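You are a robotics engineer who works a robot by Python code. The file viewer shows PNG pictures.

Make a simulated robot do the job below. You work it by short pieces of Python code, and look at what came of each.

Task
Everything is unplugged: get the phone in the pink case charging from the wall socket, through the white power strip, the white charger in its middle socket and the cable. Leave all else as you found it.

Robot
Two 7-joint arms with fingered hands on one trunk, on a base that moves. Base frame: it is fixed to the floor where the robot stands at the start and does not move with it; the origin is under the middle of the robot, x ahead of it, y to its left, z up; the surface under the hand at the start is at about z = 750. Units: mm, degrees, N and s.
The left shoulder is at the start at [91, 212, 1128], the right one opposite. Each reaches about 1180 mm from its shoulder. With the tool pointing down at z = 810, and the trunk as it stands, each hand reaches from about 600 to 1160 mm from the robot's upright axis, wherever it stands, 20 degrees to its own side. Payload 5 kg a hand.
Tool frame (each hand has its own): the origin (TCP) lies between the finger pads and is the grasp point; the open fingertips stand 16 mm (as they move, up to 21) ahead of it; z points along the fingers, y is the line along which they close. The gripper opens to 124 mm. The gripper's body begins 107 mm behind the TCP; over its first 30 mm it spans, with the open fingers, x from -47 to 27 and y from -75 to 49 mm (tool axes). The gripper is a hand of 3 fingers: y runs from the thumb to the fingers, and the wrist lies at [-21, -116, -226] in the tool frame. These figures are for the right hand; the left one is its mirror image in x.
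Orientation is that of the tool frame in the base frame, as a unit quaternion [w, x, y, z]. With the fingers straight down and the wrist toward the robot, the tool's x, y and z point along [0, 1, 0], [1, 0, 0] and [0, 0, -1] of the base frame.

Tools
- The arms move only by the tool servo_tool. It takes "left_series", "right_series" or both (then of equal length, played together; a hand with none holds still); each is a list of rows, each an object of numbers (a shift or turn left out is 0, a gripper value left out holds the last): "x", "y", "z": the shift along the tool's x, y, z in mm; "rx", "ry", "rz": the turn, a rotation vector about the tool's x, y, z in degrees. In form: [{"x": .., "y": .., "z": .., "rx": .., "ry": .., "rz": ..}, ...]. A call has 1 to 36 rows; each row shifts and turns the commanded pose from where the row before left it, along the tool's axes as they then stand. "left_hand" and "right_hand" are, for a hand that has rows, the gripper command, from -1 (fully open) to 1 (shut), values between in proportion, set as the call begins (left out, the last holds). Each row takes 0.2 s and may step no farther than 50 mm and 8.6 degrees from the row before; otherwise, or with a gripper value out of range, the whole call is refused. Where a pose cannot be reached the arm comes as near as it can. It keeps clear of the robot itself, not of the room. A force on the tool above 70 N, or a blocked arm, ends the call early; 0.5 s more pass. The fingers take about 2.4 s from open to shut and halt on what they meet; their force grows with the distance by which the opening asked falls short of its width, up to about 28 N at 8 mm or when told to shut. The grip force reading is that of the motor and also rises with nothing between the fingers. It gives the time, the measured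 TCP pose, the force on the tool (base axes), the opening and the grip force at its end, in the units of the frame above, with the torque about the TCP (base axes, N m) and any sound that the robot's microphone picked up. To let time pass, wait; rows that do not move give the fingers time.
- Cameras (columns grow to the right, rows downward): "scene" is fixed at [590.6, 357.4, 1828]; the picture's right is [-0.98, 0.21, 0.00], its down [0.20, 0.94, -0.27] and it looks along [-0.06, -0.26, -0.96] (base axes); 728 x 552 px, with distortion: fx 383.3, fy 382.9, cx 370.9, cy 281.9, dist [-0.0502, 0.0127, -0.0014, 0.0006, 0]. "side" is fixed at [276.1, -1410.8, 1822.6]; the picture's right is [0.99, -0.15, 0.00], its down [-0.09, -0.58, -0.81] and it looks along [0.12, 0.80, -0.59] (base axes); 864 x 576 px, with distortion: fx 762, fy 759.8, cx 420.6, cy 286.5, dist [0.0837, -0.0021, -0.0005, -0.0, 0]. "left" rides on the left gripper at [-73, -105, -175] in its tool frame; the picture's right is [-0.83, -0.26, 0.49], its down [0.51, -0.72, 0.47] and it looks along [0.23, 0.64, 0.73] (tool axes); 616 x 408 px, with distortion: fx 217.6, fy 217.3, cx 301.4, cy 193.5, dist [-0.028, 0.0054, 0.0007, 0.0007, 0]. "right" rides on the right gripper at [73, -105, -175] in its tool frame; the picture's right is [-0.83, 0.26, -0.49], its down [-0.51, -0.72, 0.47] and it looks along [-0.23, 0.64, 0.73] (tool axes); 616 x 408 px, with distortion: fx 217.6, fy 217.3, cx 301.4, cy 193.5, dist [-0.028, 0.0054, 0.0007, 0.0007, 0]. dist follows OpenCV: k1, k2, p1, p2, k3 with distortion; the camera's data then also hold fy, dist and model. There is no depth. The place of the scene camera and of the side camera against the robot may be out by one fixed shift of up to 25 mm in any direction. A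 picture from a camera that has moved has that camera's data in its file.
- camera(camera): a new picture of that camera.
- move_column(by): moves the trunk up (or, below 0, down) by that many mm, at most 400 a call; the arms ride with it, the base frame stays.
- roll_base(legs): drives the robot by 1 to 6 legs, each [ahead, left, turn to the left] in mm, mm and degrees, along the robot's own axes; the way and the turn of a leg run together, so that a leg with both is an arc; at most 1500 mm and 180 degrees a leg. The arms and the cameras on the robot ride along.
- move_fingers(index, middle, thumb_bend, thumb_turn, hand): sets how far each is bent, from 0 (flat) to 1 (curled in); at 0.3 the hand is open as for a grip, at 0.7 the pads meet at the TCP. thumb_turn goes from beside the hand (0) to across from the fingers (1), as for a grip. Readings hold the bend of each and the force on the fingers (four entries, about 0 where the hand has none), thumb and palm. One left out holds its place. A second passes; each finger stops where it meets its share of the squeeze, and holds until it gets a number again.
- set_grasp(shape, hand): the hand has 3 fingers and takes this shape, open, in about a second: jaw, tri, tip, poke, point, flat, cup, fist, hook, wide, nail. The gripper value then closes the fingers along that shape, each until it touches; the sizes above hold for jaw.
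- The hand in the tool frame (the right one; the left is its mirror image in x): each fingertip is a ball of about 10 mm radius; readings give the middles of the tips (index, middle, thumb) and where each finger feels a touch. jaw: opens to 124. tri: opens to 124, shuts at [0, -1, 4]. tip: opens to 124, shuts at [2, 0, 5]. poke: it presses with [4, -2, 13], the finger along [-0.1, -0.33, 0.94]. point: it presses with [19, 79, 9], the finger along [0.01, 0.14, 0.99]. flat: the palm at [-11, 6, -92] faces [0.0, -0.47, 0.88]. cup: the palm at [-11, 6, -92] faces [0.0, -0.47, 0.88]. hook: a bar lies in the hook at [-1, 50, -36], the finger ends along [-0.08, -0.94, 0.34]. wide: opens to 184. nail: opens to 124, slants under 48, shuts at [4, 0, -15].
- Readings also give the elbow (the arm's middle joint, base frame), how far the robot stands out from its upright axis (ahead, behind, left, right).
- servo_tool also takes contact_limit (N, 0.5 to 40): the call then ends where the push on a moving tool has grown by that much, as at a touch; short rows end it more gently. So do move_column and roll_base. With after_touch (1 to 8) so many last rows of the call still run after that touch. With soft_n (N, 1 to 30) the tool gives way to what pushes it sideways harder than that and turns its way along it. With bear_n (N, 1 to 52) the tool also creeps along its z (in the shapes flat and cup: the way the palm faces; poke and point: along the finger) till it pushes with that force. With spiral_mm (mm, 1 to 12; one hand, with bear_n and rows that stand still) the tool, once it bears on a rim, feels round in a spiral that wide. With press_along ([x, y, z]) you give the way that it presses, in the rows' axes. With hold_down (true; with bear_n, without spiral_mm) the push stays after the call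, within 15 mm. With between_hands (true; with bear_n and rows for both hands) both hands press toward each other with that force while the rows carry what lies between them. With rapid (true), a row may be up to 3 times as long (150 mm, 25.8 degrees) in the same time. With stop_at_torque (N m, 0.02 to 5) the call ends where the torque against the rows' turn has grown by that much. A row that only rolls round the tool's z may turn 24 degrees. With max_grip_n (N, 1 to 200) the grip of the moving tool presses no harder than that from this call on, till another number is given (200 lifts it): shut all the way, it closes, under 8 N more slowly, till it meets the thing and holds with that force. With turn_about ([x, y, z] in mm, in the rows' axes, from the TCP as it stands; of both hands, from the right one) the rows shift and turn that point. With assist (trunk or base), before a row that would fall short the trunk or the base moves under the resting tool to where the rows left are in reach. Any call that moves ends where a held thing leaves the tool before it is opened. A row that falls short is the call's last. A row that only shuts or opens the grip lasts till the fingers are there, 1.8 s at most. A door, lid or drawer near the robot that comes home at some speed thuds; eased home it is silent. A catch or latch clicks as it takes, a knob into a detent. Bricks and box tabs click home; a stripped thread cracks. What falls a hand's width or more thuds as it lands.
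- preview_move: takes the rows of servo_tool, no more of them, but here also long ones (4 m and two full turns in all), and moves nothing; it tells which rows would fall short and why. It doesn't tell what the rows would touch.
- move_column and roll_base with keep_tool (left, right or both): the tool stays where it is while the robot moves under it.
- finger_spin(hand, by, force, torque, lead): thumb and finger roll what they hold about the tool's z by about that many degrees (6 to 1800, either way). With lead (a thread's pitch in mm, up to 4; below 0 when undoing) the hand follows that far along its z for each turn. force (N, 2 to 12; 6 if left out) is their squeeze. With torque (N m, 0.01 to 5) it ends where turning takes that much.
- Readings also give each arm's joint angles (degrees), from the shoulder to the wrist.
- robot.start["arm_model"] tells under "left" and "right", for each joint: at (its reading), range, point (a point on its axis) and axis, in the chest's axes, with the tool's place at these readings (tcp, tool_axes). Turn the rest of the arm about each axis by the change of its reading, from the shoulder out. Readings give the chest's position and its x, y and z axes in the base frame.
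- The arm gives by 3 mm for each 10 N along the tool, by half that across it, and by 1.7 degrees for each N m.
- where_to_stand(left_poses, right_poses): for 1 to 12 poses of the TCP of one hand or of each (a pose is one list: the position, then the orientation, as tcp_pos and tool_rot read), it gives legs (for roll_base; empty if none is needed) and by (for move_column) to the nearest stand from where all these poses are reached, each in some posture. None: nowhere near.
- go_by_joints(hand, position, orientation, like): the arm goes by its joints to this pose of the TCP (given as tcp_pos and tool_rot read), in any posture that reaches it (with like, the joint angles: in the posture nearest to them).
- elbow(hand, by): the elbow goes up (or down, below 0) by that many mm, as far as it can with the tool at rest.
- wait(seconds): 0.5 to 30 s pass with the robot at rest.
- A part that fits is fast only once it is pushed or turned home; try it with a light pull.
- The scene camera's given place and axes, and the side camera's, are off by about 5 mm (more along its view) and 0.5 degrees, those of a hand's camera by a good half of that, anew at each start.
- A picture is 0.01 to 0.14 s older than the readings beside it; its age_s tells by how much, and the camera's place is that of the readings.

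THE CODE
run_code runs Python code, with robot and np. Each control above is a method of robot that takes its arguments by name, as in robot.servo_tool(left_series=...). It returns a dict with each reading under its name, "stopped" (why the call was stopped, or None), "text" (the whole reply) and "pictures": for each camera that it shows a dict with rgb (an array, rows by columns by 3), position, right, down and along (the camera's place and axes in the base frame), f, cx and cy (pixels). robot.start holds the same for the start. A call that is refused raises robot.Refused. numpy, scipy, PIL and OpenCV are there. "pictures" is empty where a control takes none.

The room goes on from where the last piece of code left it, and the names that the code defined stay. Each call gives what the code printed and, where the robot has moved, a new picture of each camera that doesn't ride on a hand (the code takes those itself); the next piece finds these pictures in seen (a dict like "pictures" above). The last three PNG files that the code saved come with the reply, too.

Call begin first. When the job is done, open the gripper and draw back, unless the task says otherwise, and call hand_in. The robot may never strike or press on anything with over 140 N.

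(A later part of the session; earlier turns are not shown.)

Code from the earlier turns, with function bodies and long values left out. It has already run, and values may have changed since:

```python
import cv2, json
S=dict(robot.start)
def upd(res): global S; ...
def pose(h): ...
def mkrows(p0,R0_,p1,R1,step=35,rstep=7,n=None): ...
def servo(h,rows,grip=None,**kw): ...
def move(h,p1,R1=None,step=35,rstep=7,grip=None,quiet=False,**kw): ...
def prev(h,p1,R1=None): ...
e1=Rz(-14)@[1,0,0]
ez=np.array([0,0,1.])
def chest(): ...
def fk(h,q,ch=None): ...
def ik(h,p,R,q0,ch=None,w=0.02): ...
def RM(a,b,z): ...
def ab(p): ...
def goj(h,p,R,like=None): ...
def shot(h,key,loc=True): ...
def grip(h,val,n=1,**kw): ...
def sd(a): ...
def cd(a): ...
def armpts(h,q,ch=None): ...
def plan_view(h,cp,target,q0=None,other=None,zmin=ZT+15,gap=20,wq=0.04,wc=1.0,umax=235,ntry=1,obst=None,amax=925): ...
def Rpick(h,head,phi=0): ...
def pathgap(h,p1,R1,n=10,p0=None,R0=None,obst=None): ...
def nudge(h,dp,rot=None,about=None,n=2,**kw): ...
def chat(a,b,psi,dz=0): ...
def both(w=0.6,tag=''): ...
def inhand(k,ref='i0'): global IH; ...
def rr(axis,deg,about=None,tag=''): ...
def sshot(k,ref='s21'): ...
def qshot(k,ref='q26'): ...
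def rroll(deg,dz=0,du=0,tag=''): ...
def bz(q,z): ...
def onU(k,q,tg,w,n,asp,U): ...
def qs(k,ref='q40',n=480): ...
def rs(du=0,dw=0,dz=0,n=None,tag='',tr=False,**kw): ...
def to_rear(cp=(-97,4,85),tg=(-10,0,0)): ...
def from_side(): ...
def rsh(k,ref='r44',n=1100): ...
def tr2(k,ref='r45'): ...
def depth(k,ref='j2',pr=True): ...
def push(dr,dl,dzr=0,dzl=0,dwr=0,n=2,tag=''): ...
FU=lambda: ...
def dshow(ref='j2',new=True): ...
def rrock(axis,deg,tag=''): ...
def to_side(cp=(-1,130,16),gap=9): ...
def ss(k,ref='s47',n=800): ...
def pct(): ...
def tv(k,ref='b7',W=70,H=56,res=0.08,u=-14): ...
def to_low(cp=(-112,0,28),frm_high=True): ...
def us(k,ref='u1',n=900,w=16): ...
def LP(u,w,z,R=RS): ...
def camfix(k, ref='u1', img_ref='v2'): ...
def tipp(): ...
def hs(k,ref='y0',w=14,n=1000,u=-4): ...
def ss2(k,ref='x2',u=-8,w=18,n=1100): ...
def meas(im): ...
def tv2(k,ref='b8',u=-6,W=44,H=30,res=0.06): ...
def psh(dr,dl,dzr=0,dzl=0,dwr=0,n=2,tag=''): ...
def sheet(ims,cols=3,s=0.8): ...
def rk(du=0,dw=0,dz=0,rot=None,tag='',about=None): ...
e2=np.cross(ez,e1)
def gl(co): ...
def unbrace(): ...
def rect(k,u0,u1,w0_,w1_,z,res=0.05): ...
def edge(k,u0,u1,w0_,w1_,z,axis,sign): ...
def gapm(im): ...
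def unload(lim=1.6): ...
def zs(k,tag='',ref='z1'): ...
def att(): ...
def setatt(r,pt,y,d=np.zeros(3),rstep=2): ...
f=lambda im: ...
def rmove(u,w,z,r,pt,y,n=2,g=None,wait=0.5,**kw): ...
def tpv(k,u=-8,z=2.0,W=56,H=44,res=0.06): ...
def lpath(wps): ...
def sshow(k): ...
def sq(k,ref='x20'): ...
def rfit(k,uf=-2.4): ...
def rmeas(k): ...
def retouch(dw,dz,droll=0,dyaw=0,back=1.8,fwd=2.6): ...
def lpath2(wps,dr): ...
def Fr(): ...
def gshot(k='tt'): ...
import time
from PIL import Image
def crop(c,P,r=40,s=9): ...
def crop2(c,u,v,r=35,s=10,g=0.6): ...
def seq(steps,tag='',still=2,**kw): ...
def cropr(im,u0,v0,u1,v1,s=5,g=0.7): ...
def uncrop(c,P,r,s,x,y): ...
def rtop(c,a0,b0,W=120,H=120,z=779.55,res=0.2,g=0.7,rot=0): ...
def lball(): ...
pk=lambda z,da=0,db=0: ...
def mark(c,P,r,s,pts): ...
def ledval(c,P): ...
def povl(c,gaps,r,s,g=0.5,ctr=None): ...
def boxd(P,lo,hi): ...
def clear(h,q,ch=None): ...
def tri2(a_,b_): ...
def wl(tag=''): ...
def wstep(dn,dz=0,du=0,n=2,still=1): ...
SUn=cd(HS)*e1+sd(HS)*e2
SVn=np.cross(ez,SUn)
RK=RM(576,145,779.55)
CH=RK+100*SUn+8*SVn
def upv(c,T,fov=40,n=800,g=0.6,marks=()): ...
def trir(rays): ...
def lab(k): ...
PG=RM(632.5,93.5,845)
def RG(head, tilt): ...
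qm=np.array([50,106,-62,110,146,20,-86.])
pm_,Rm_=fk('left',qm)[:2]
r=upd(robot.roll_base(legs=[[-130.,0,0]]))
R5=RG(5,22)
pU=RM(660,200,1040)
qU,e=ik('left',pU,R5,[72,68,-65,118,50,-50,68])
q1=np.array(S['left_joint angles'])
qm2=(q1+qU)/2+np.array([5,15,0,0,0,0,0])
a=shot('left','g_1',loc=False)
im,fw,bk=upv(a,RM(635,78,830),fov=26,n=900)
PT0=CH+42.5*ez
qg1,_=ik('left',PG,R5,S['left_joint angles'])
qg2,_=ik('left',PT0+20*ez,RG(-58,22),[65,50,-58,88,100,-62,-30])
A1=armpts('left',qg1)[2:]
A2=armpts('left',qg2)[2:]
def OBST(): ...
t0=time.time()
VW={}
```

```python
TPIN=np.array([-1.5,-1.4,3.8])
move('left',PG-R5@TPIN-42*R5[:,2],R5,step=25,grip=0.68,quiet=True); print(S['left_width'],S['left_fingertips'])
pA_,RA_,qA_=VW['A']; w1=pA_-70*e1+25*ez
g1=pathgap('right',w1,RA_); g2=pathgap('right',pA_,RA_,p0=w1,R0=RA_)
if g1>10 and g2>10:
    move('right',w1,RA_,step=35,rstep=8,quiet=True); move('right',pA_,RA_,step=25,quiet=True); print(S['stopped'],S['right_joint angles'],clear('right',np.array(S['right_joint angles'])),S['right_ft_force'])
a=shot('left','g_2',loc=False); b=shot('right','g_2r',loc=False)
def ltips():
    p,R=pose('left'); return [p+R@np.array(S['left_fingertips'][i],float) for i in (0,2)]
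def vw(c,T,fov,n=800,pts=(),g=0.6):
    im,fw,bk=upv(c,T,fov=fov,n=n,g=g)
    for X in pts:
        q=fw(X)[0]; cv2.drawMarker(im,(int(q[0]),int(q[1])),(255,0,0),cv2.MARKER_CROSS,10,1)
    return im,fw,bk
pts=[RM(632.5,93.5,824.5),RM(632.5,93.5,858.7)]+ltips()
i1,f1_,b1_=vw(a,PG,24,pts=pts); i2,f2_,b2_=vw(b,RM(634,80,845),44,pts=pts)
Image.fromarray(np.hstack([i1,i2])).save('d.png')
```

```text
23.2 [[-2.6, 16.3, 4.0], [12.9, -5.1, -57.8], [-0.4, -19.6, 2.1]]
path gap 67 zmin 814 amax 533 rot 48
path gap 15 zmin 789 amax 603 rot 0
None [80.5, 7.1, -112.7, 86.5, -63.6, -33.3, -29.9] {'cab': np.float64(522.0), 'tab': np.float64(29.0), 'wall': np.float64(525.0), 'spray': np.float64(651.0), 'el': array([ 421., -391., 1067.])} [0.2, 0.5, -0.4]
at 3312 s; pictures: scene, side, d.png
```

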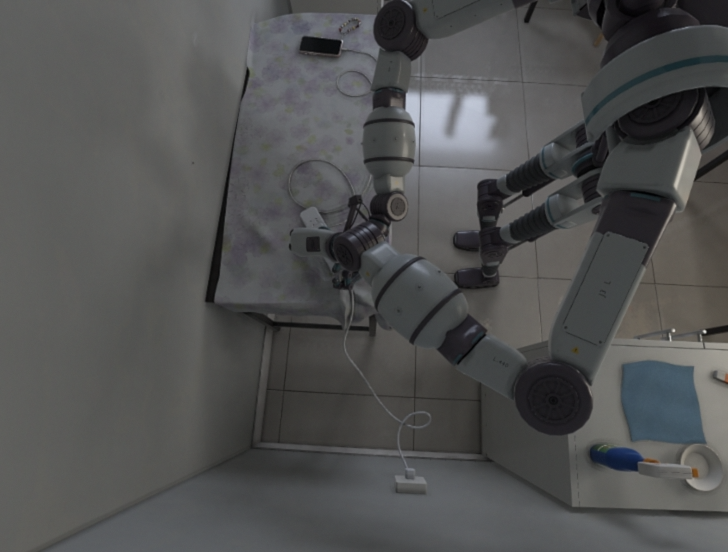

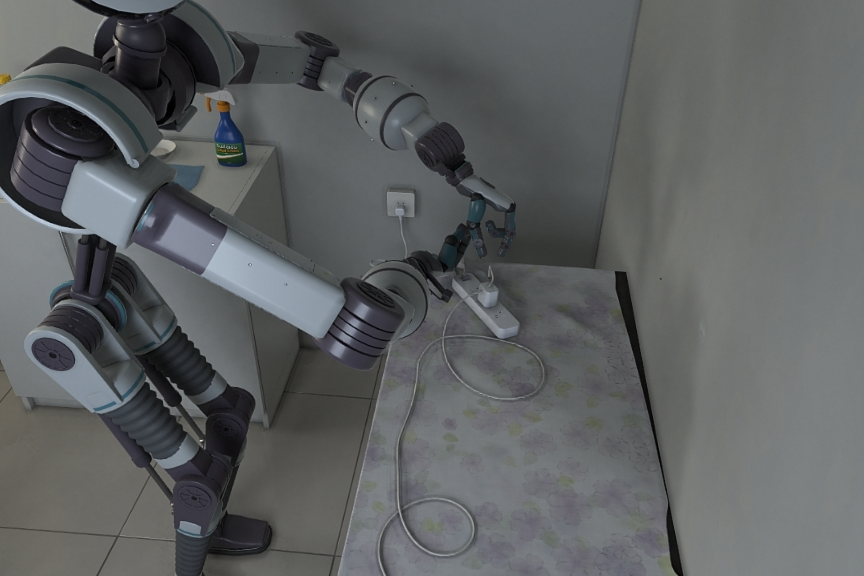

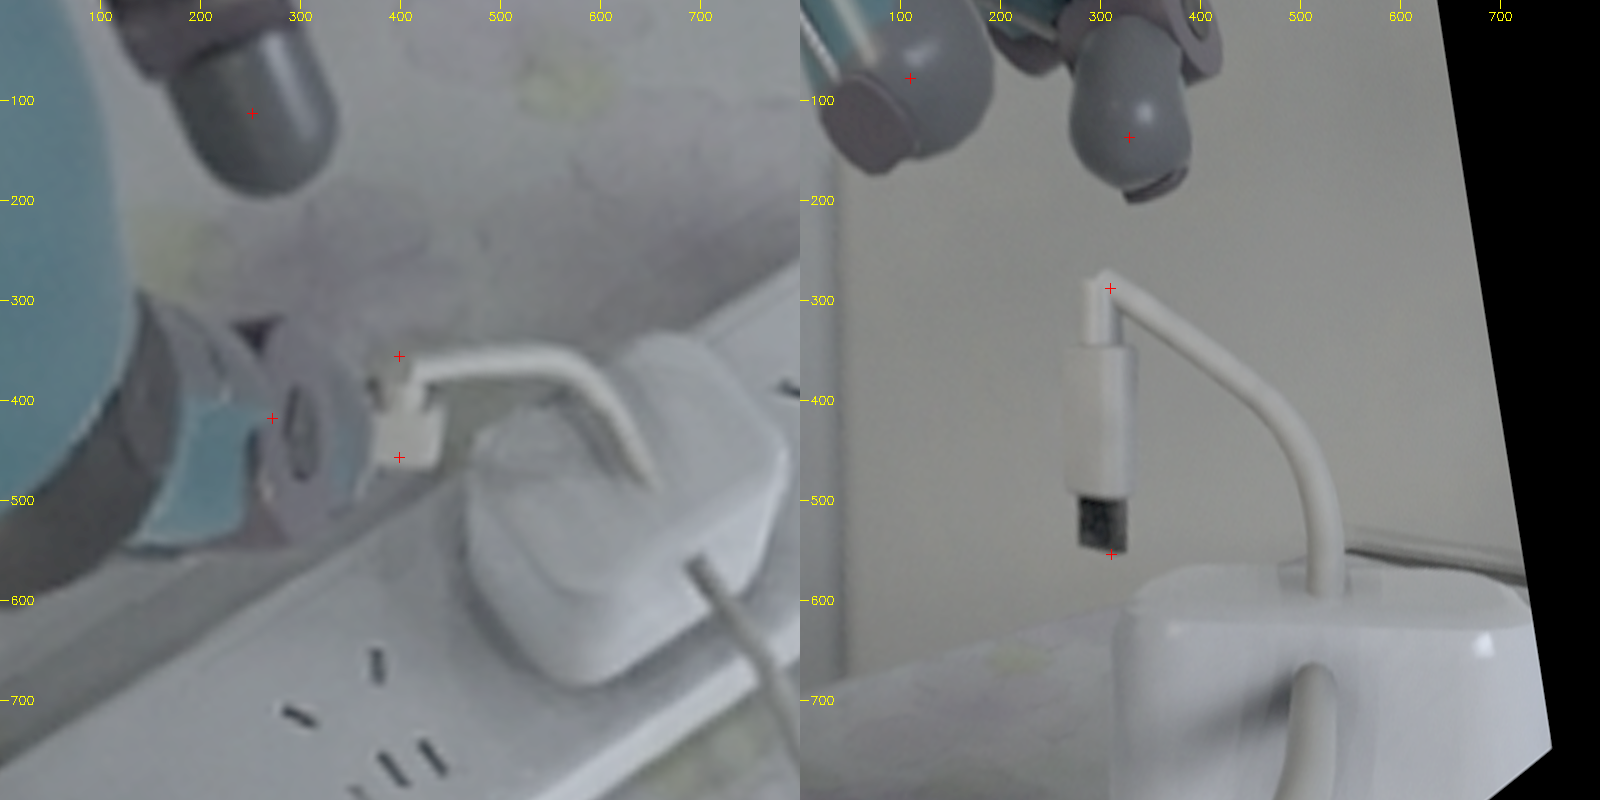

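```python
PG=RM(630.6,93.7,844.7); R8=RG(-8,22)
tm=lambda: (np.array(S['left_fingertips'][0])+np.array(S['left_fingertips'][2]))/2
move('left',PG-R8@TPIN-30*R8[:,2],R8,step=12,rstep=5,quiet=True)
move('left',PG-R8@TPIN,R8,step=8,grip=0.76,quiet=True)
p,R=pose('left'); err=PG-(p+R@tm()); print('err',ab(err).round(1),S['left_width'],S['left_fingertips'],S['left_finger forces'])
if np.linalg.norm(err)>0.9: nudge('left',err,n=2); p,R=pose('left'); print('err',ab(PG-(p+R@tm())).round(1))
a=shot('left','g_3',loc=False); b=shot('right','g_3r',loc=False)
pts=[RM(630.6,93.7,824.5),RM(630.6,93.7,859.5)]+ltips()
Image.fromarray(np.hstack([vw(a,PG,24,pts=pts)[0],vw(b,RM(634,80,845),44,pts=pts)[0]])).save('d.png')
```

```text
err [ 0.2 -0.4  0.7] 16.1 [[-1.7, 16.8, 5.5], [13.0, -4.2, -56.0], [-0.3, -18.0, 2.8]] [0.1, 0.0, 0.0, 0.1, 0.0, 0.0]
at 3314 s; pictures: scene, side, d.png
```

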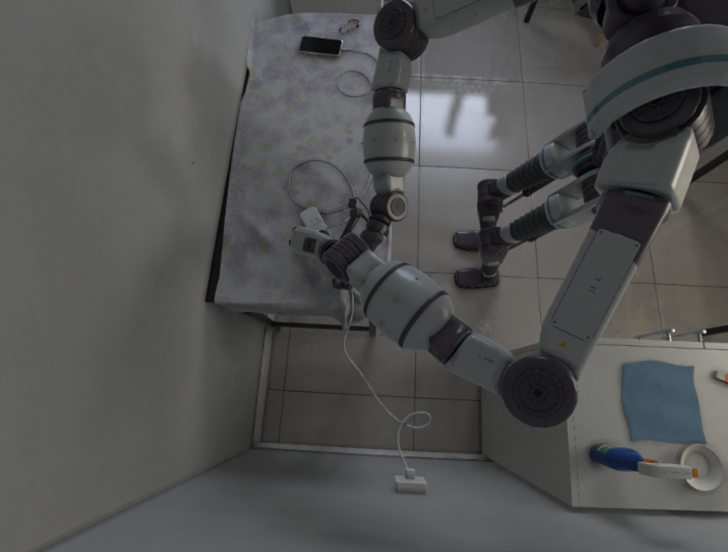

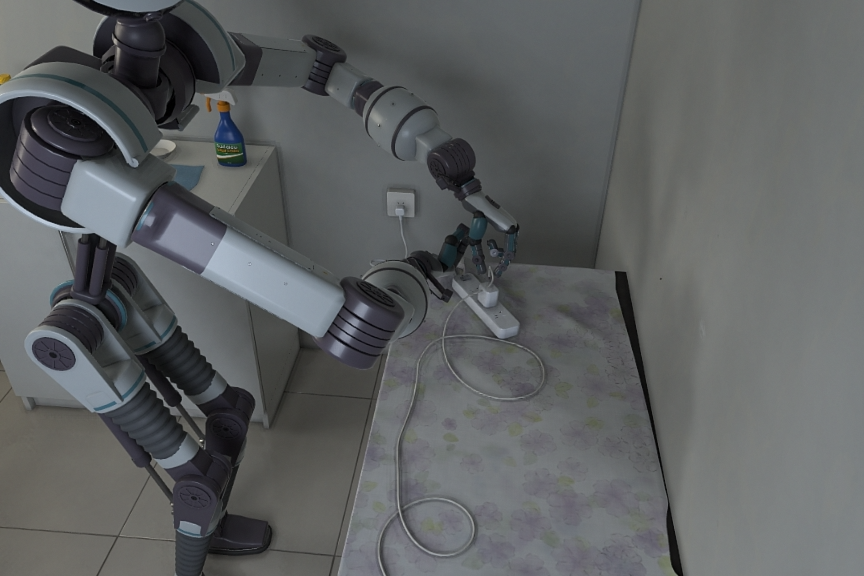

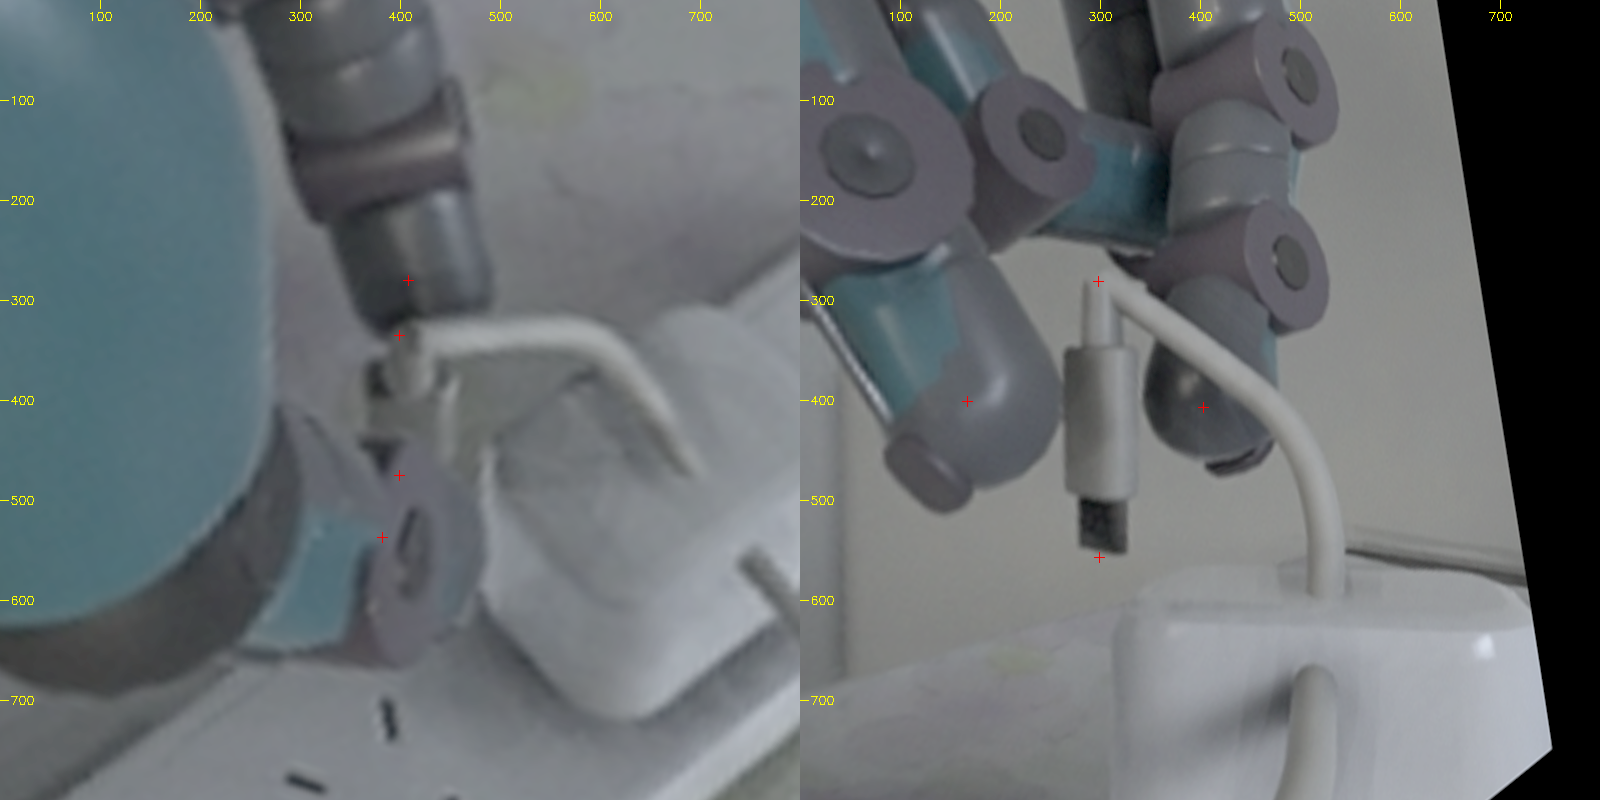

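```python
nudge('left',2.0*ez,n=2)
r=grip('left',1.0,2,max_grip_n=20); r=upd(robot.wait(seconds=0.5))
def ls(tag=''):
    p,R=pose('left'); print(tag,'pin',ab(p+R@tm()).round(1),'F',ab(np.array(S['left_ft_force'])).round(1),'w',S['left_width'],S['left_finger forces'][0],S['left_finger forces'][4],S['left_fingertips'][0],S['left_fingertips'][2],[l for l in S['text'].split('\n') if 'heard' in l or l.startswith('left_touch')],(S['stopped'] or '')[:40])
ls()
def two(k,T=None,fl=24,fr=44):
    a=shot('left',k,loc=False); b=shot('right',k+'r',loc=False); p,R=pose('left'); P_=p+R@tm()
    Image.fromarray(np.hstack([vw(a,P_,fl)[0],vw(b,RM(634,80,845) if T is None else T,fr)[0]])).save('d.png'); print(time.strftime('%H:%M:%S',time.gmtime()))
two('g_4')
```

```text
pin [632.1  93.6 847.3] F [0.2 0.  1.5] w 1.0 15.8 16.7 [-5.7, 9.8, 4.6] [1.5, -9.6, 3.4] ['left_touch: [[-2.8, 3.3, 4.6], -, [-1.8, -2.6, 4.3]]'] 
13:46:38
at 3317 s; pictures: scene, side, d.png
```

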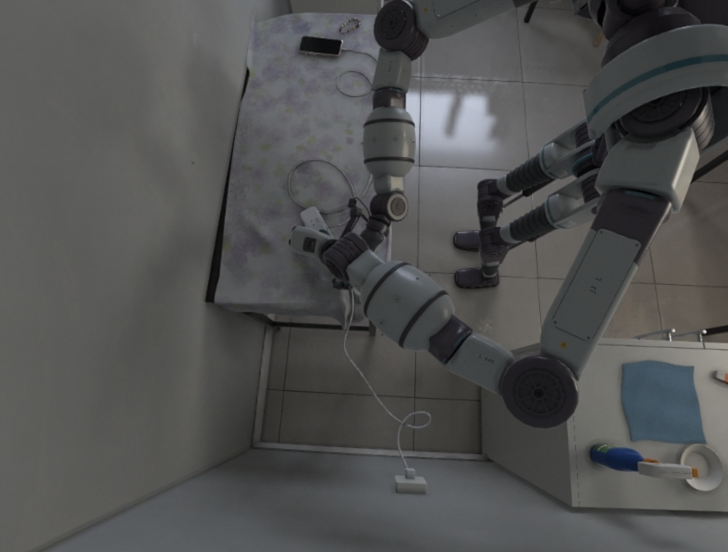

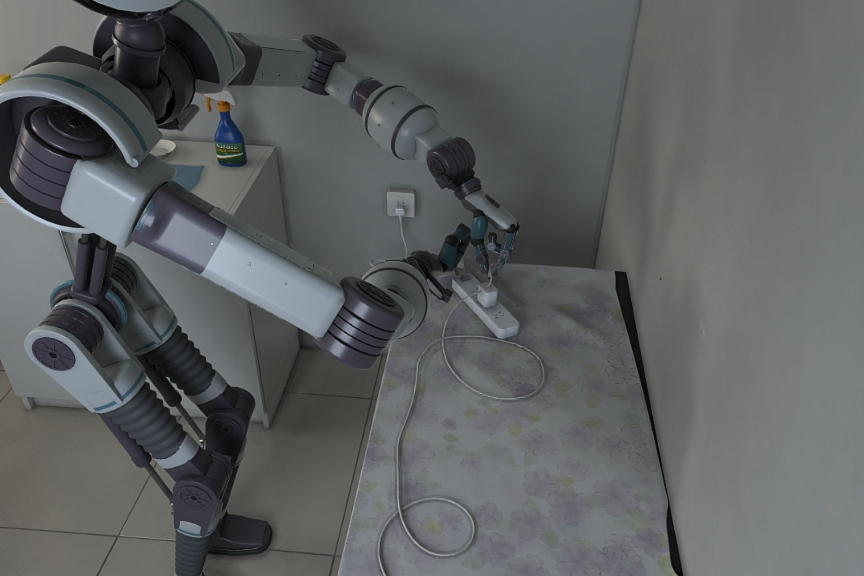

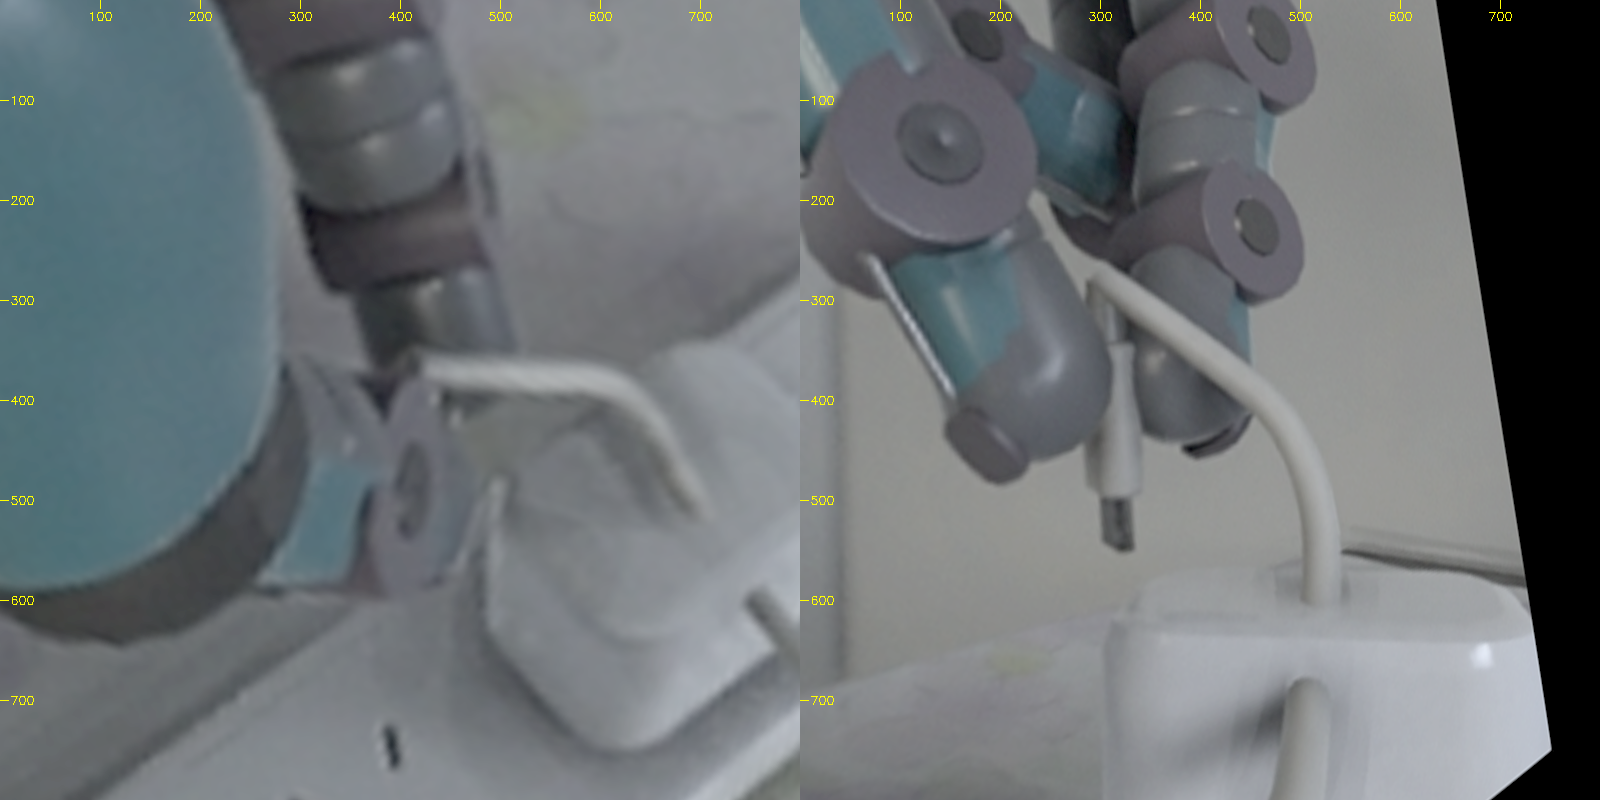

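```python
p,R=pose('left'); r=move('left',p+25*ez-8*e2,R,step=4,quiet=True,contact_limit=4); ls('up1')
b=shot('right','g_5r',loc=False); I1=vw(b,RM(634,75,855),50)[0]
if not S['stopped']:
    p,R=pose('left'); r=move('left',p+25*ez-14*e2-10*e1,R,step=4,quiet=True,contact_limit=4); ls('up2')
b=shot('right','g_6r',loc=False); I2=vw(b,RM(634,75,855),50)[0]
Image.fromarray(np.hstack([I1,I2])).save('d.png')
```

```text
up1 pin [631.5  83.9 870.8] F [-0.1 -0.4 -3.2] w 0.9 16.6 16.1 [-5.7, 9.8, 4.6] [-0.7, -9.9, 3.0] ['left_touch: [[-2.7, 3.6, 5.0], -, [-2.1, -1.2, 3.5]]'] 
up2 pin [622.2  70.5 896.8] F [-0.1  0.3 -3.8] w 0.7 15.2 15.3 [-5.7, 9.8, 4.6] [1.3, -8.9, 2.8] ['left_touch: [[-3.8, 4.5, 4.8], -, [-1.8, -2.1, 4.3]]'] 
at 3322 s; pictures: scene, side, d.png
```

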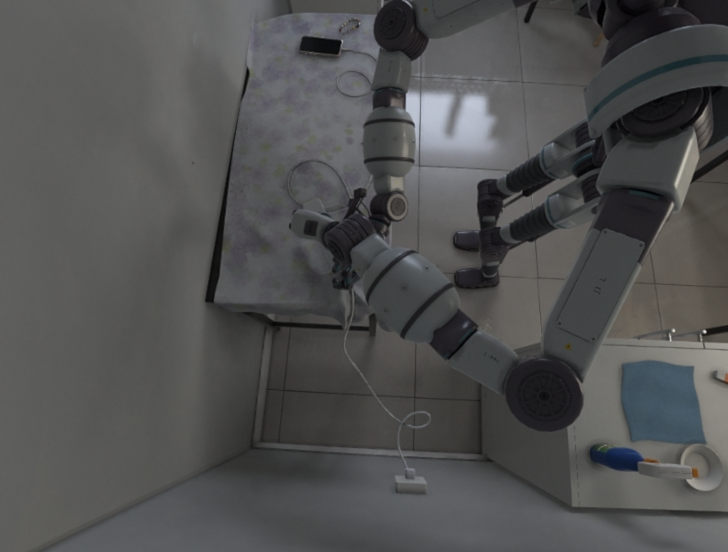

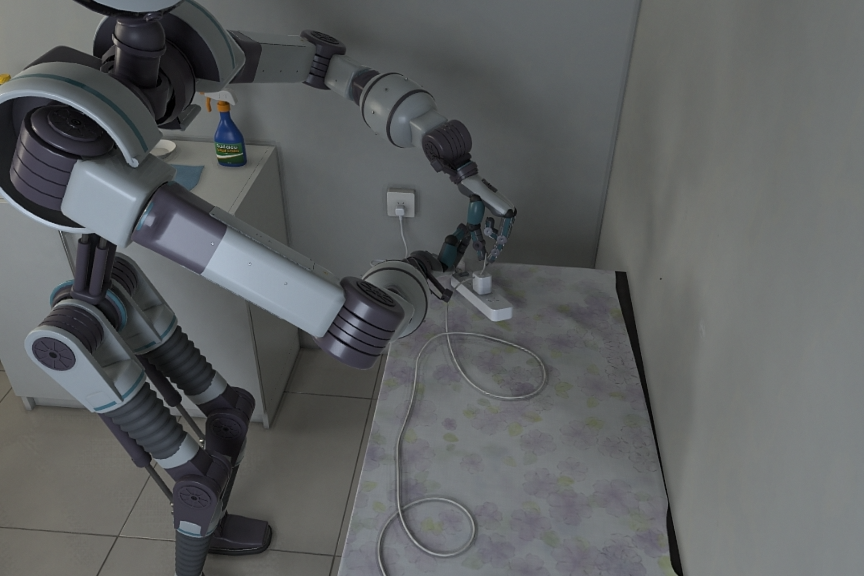

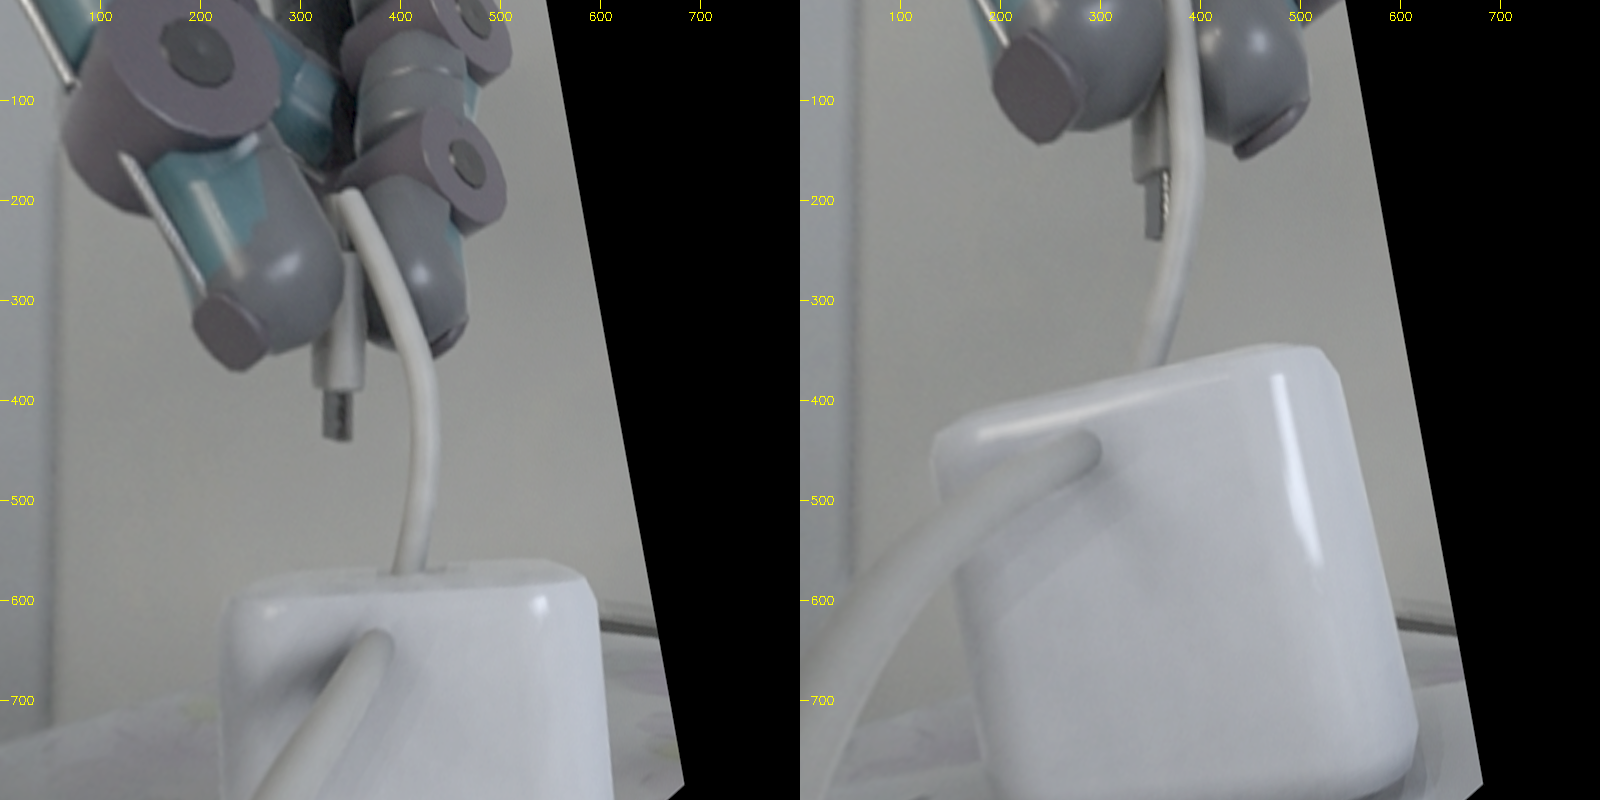

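```python
p,R=pose('left'); r=move('left',p-26*ez+12*e2+8*e1,R,step=5,quiet=True); ls('dn1')
p,R=pose('left'); r=move('left',p-12*ez+8*e2,R,step=5,quiet=True); ls('dn2')
a=shot('left','g_7',loc=False); b=shot('right','g_7r',loc=False)
Image.fromarray(np.hstack([rtop(a,630,60,200,240,res=0.3),vw(b,RM(625,75,840),50)[0]])).save('d.png')
```

```text
dn1 pin [630.9  81.7 870.4] F [ 0.5 -0.9 -2.3] w 0.7 14.7 15.4 [-6.8, 10.4, 4.8] [1.3, -8.9, 2.8] ['left_touch: [[-3.1, 3.4, 5.3], -, [-1.7, -1.5, 3.9]]'] 
dn2 pin [631.1  90.6 859. ] F [ 0.3 -0.7  0. ] w 0.7 15.1 16.2 [-6.8, 10.4, 4.8] [1.3, -8.9, 2.8] ['left_touch: [[-2.9, 4.7, 4.8], -, [-2.2, -2.4, 3.9]]'] 
at 3325 s; pictures: scene, side, d.png
```

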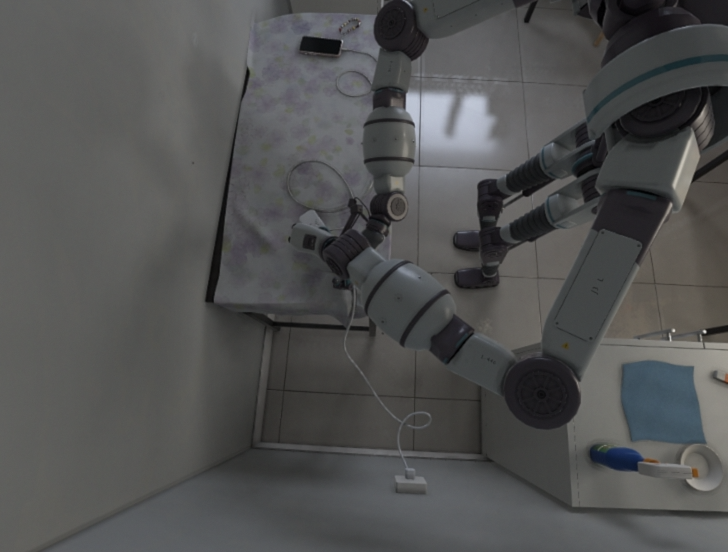

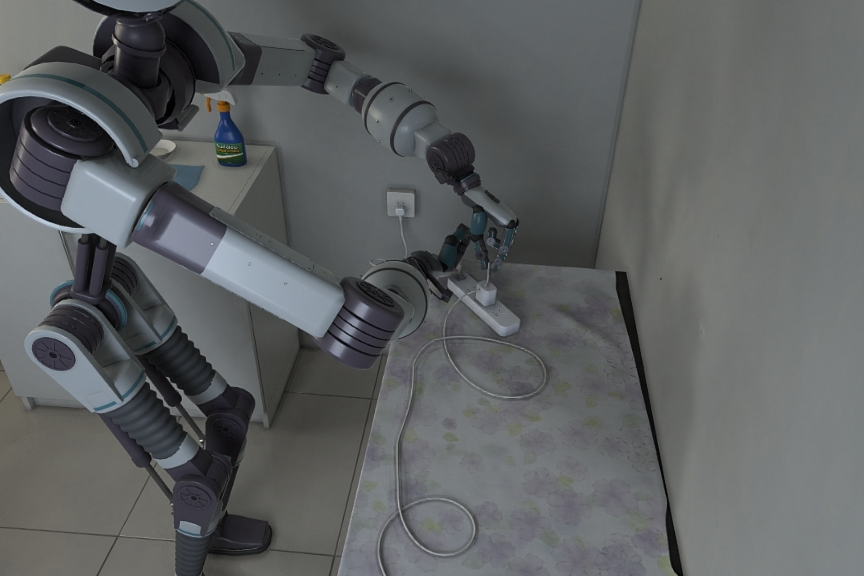

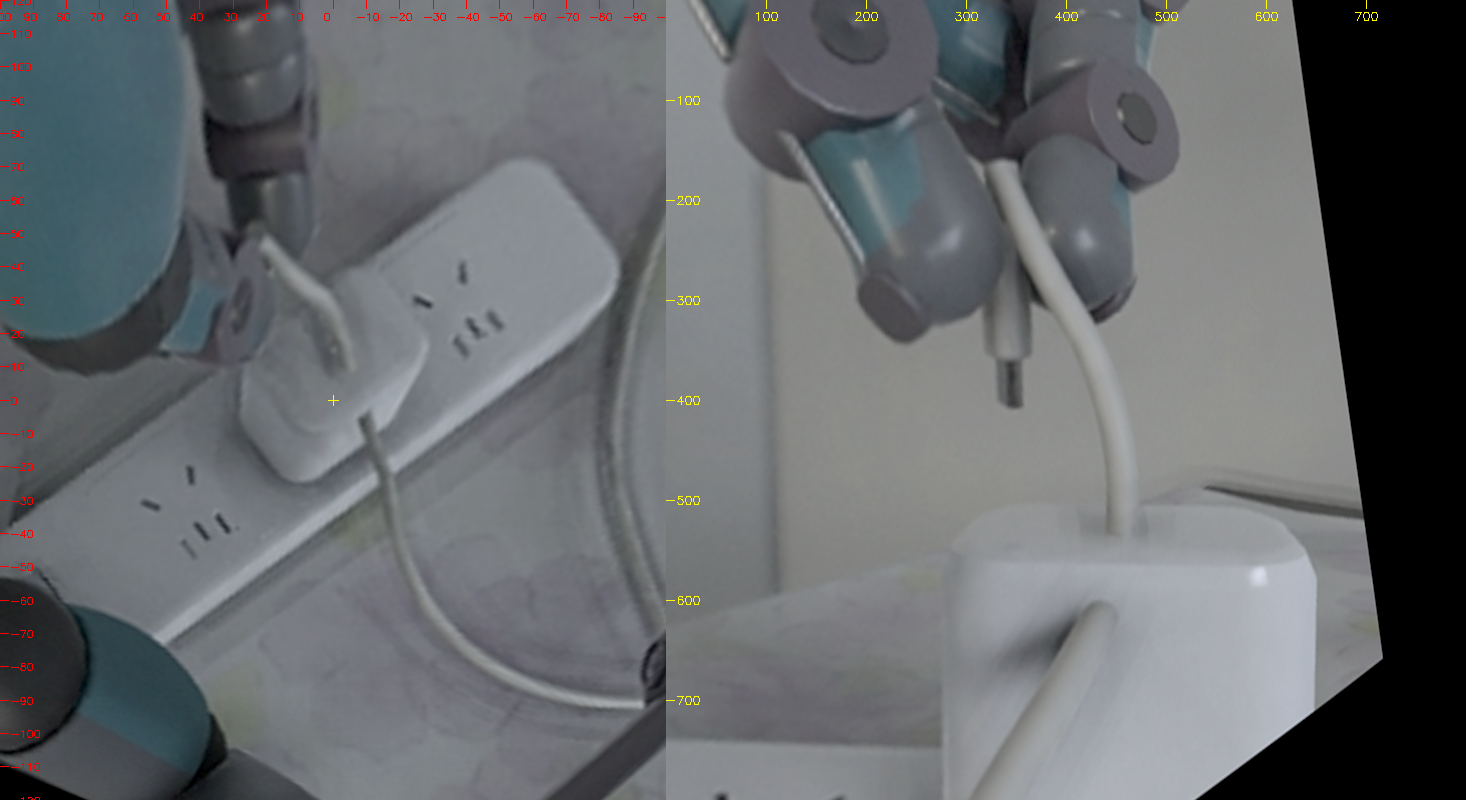

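```python
HS=-53.4; SUn=cd(HS)*e1+sd(HS)*e2; SVn=np.cross(ez,SUn); CH=RM(627.6,62.8,779.55); RK=CH-100*SUn
RS_=Rpick('right',HS,-15); pS=CH+62*SUn; pS[2]=772
p,R=pose('right'); wA=p-110*e1-40*e2+40*ez; wB=RM(560,-120,960); wC=pS+110*ez+25*SUn
g=[pathgap('right',wA,R),pathgap('right',wB,RS_,p0=wA,R0=R),pathgap('right',wC,RS_,p0=wB,R0=RS_)]; pathgap('right',pS+30*ez,RS_,p0=wC,R0=RS_)
print(ik('right',pS,RS_,[80,30,-80,110,70,-50,-50]))
if min(g)>12:
    move('right',wA,R,step=40,quiet=True); print(S['stopped'],S['right_joint angles'])
    r=prev('right',wB,RS_)
    if 'every row is in reach' in r['text']:
        move('right',wB,RS_,step=45,rstep=8.4,quiet=True); print(S['stopped'],S['right_joint angles']); upd(robot.set_grasp(shape='jaw',hand='right'))
        move('right',wC,RS_,step=35,grip=-0.3,quiet=True,max_grip_n=200); print(S['stopped'],S['right_joint angles'],S['right_width'],S['right_fingertips']); ls()
        b=shot('right','g_8r',loc=False); a=shot('left','g_8',loc=False)
        Image.fromarray(np.hstack([rtop(a,630,60,200,240,res=0.3),rtop(b,630,60,200,240,res=0.3)])).save('d.png')
```

```text
path gap 9 zmin 788 amax 602 rot 0
path gap 53 zmin 828 amax 632 rot 172
path gap 56 zmin 860 amax 747 rot 0
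path gap -16 zmin 780 amax 747 rot 0
(array([ 62.35,  15.89, -61.96,  83.91,  45.04, -54.33,  22.51]), np.float64(0.011355271909973383))
at 3325 s; pictures: none, as the robot has not moved
```

```python
p,R=pose('right'); move('right',p-110*e1-40*e2+60*ez,R,step=40,quiet=True); print(S['stopped'],S['right_joint angles'])
wB=RM(600,-130,960); qB_,e=ik('right',wB,RS_,[70,25,-70,100,45,-55,22]); q1=np.array(S['right_joint angles']); print(qB_.round())
_,_,PL,rL=armpts('left',np.array(S['left_joint angles'])); Po,ro=OBST(); PL=np.vstack([PL,Po]); rL=np.r_[rL,ro]; gs_=[]
for t in np.linspace(0,1,9):
    qq=q1+(qB_-q1)*t; pp_,_,P_,r_=armpts('right',qq); gs_.append((int((np.linalg.norm(P_[:,None]-PL[None],axis=2)-r_[:,None]-rL[None]).min()),int(clear('right',qq)['tab']),ab(pp_).round().astype(int).tolist()))
print(gs_)
if min(x[0] for x in gs_)>25 and min(x[1] for x in gs_)>40:
    goj('right',wB,RS_,like=qB_); upd(robot.set_grasp(shape='jaw',hand='right'))
    move('right',wC,RS_,step=35,grip=-0.3,quiet=True,max_grip_n=200); print(S['stopped'],S['right_joint angles'],S['right_width'],S['right_fingertips']); ls()
    b=shot('right','g_8r',loc=False); a=shot('left','g_8',loc=False)
    Image.fromarray(np.hstack([rtop(a,630,60,200,240,res=0.3),rtop(b,630,60,200,240,res=0.3)])).save('d.png')
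```

```text
None [83.5, 12.5, -116.4, 108.2, -49.2, -44.6, -48.0]
[ 72.  38. -61. 113.  59. -64.  33.]
[(69, 88, [470, 175, 936]), (1, 102, [544, 134, 932]), (-6, 115, [598, 84, 919]), (15, 115, [631, 33, 905]), (44, 112, [645, -14, 894]), (78, 109, [645, -53, 891]), (110, 118, [634, -84, 900]), (145, 141, [618, -109, 923]), (191, 178, [600, -130, 960])]
at 3326 s; pictures: scene, side
```

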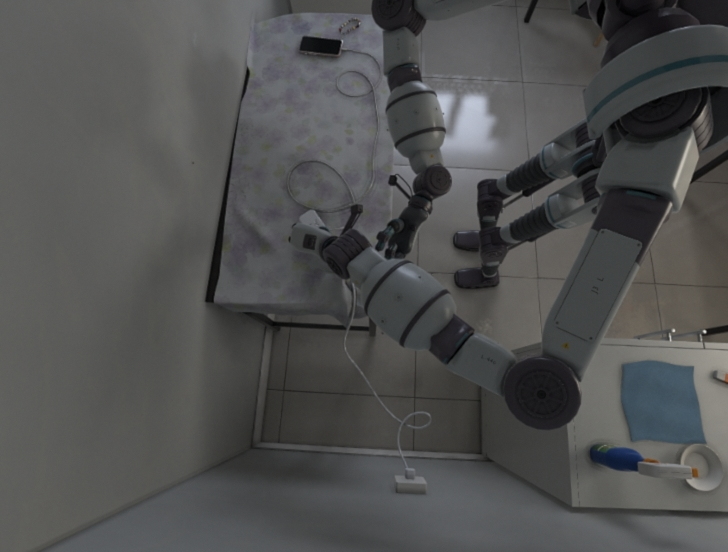

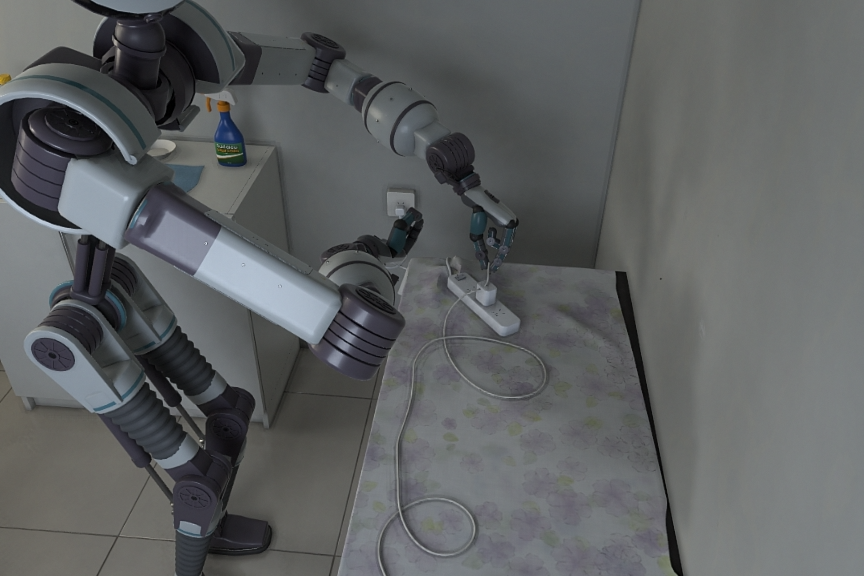

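```python
Rm1=fk('right',q1+(qB_-q1)*0.5)[1]; p,R=pose('right'); wM=RM(560,-110,930)
g=[pathgap('right',p-90*e2,R),pathgap('right',wM,Rm1,p0=p-90*e2,R0=R),pathgap('right',wB,RS_,p0=wM,R0=Rm1)]
if min(g)>25:
    rows=mkrows(p,R,p-90*e2,R,45,8)+mkrows(p-90*e2,R,wM,Rm1,45,8.4)+mkrows(wM,Rm1,wB,RS_,45,8.4); print(len(rows))
    r=servo('right',rows[:36]); print(S['stopped'],S['right_joint angles'],ab(pose('right')[0]).round())
    upd(robot.set_grasp(shape='jaw',hand='right'))
    move('right',wC,RS_,step=35,grip=-0.3,quiet=True,max_grip_n=200); print(S['stopped'],S['right_joint angles'],S['right_width'],S['right_fingertips']); ls()
    b=shot('right','g_8r',loc=False); a=shot('left','g_8',loc=False)
    Image.fromarray(np.hstack([rtop(a,630,60,200,240,res=0.3),rtop(b,630,60,200,240,res=0.3)])).save('d.png')
```

```text
path gap 68 zmin 848 amax 494 rot 0
path gap 81 zmin 848 amax 582 rot 98
path gap 143 zmin 908 amax 668 rot 90
25
None [74.3, 39.6, -64.4, 112.9, 59.8, -61.6, 33.8] [ 599. -132.  960.]
None [75.8, 21.6, -69.6, 90.6, 54.6, -56.8, 30.6] 78.8 [[7.4, 47.7, 4.4], [-15.7, 49.0, 5.4], [-0.4, -49.4, 4.4]]
 pin [631.5  91.  858.8] F [ 1.  -0.3 -1.8] w 0.7 15.0 16.1 [-6.8, 10.4, 4.8] [1.3, -8.9, 2.8] ['left_touch: [[-3.0, 4.2, 4.0], -, [-2.1, -2.3, 4.6]]'] 
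at 3334 s; pictures: scene, side, d.png
```

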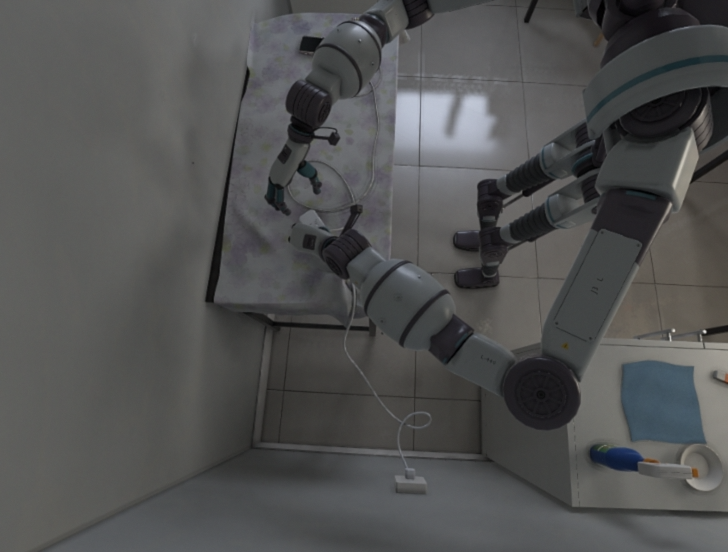

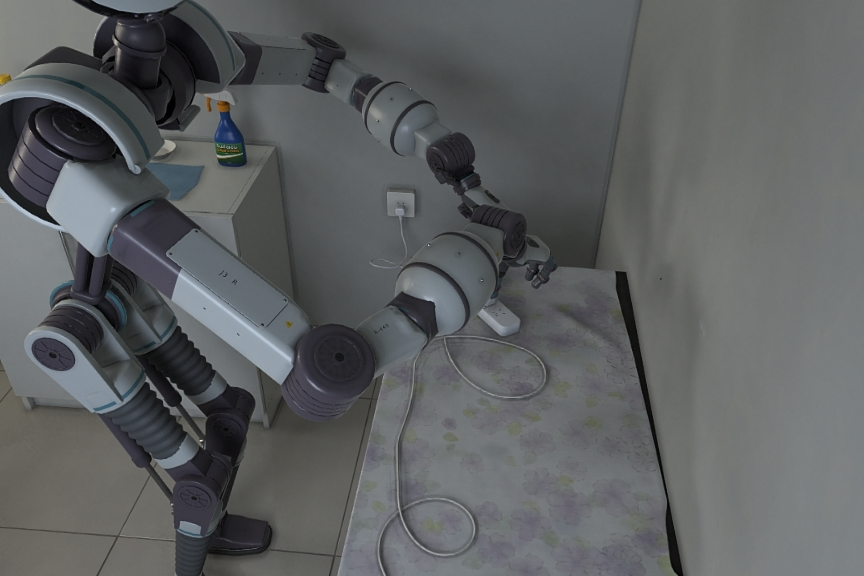

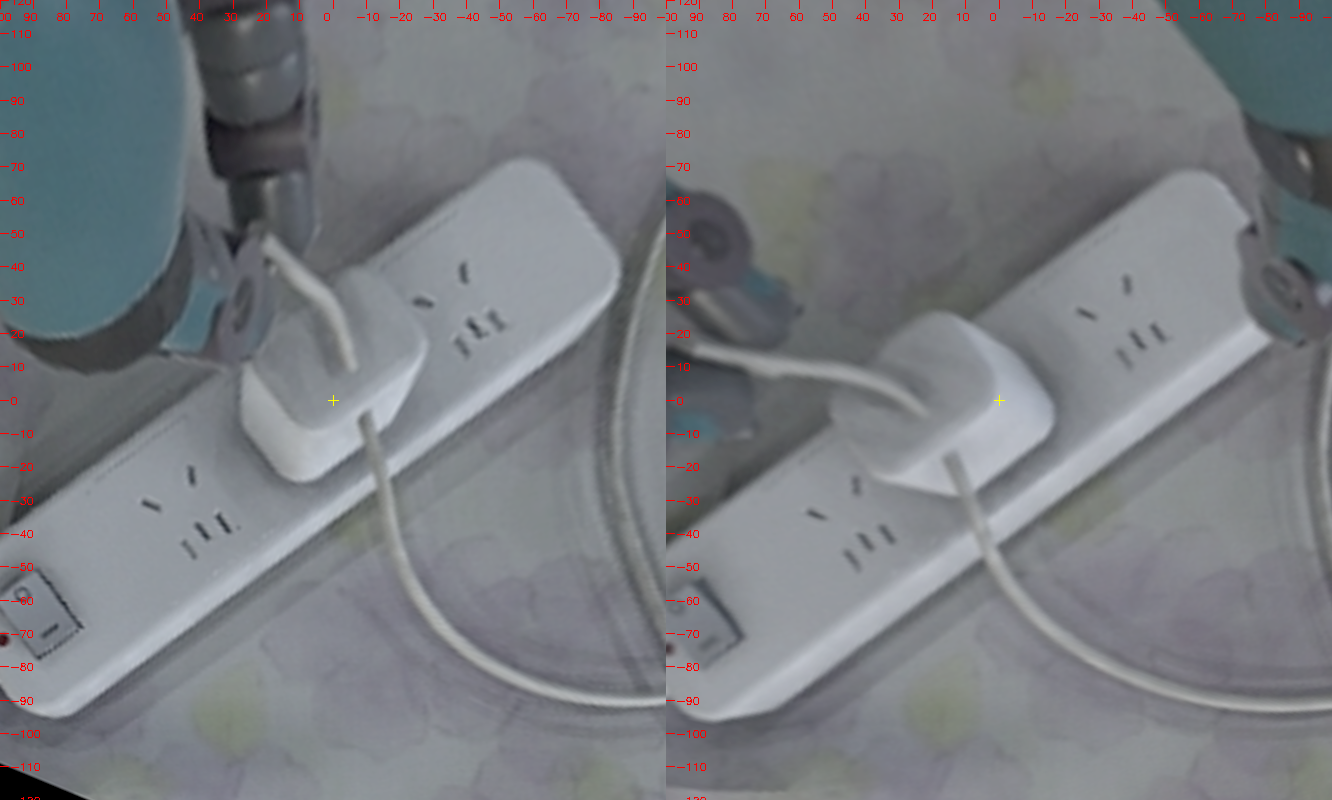

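```python
pS=CH+62*SUn-2.5*e1; pS[2]=772
move('right',pS+45*ez+6*SUn,RS_,step=25,quiet=True); r=move('right',pS,RS_,step=9,quiet=True,contact_limit=5) if False else move('right',pS,RS_,step=9,quiet=True)
def rsn(tag=''): print(tag,'R',ab(pose('right')[0]).round(1),'F',ab(np.array(S['right_ft_force'])).round(1),'w',S['right_width'],S['right_finger forces'],[l for l in S['text'].split('\n') if 'heard' in l or l.startswith('right_touch')],(S['stopped'] or '')[:40])
rsn('down')
grip('right',1.0,2,max_grip_n=28); rsn('grip')
nudge('right',-2.5*ez,n=2); rsn('press'); ls()
b=shot('right','g_9r',loc=False); a=shot('left','g_9',loc=False)
Image.fromarray(np.hstack([vw(a,CH+30*ez+20*SUn,40)[0],vw(b,CH+55*ez,50)[0]])).save('d.png')
```

```text
down R [662.7  12.1 773.2] F [-0.8  0.3  0. ] w 81.0 [0.1, 0.1, 0.0, 0.0, 0.1, 0.0] [] 
grip R [663.6  12.5 772.4] F [0.8 0.4 0.6] w 46.5 [17.1, 9.2, 0.0, 0.0, 25.7, 0.0] ['right_touch: [[9.2, 26.1, 3.9], [-15.1, 25.1, 3.9], [0.3, -29.4, 3.8]]'] 
press R [662.1  13.6 771.3] F [0.8 0.3 2.8] w 45.9 [17.2, 9.3, 0.0, 0.0, 25.9, 0.0] ['right_touch: [[8.8, 26.0, 4.1], [-15.1, 25.3, 3.3], [0.0, -29.4, 3.9]]'] 
 pin [631.   90.4 858.7] F [-0.  -2.3 -2. ] w 0.7 15.3 16.0 [-6.8, 10.4, 4.8] [1.3, -8.9, 2.8] ['left_touch: [[-2.7, 3.3, 4.8], -, [-2.1, -1.7, 4.3]]'] 
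at 3339 s; pictures: scene, side, d.png
```

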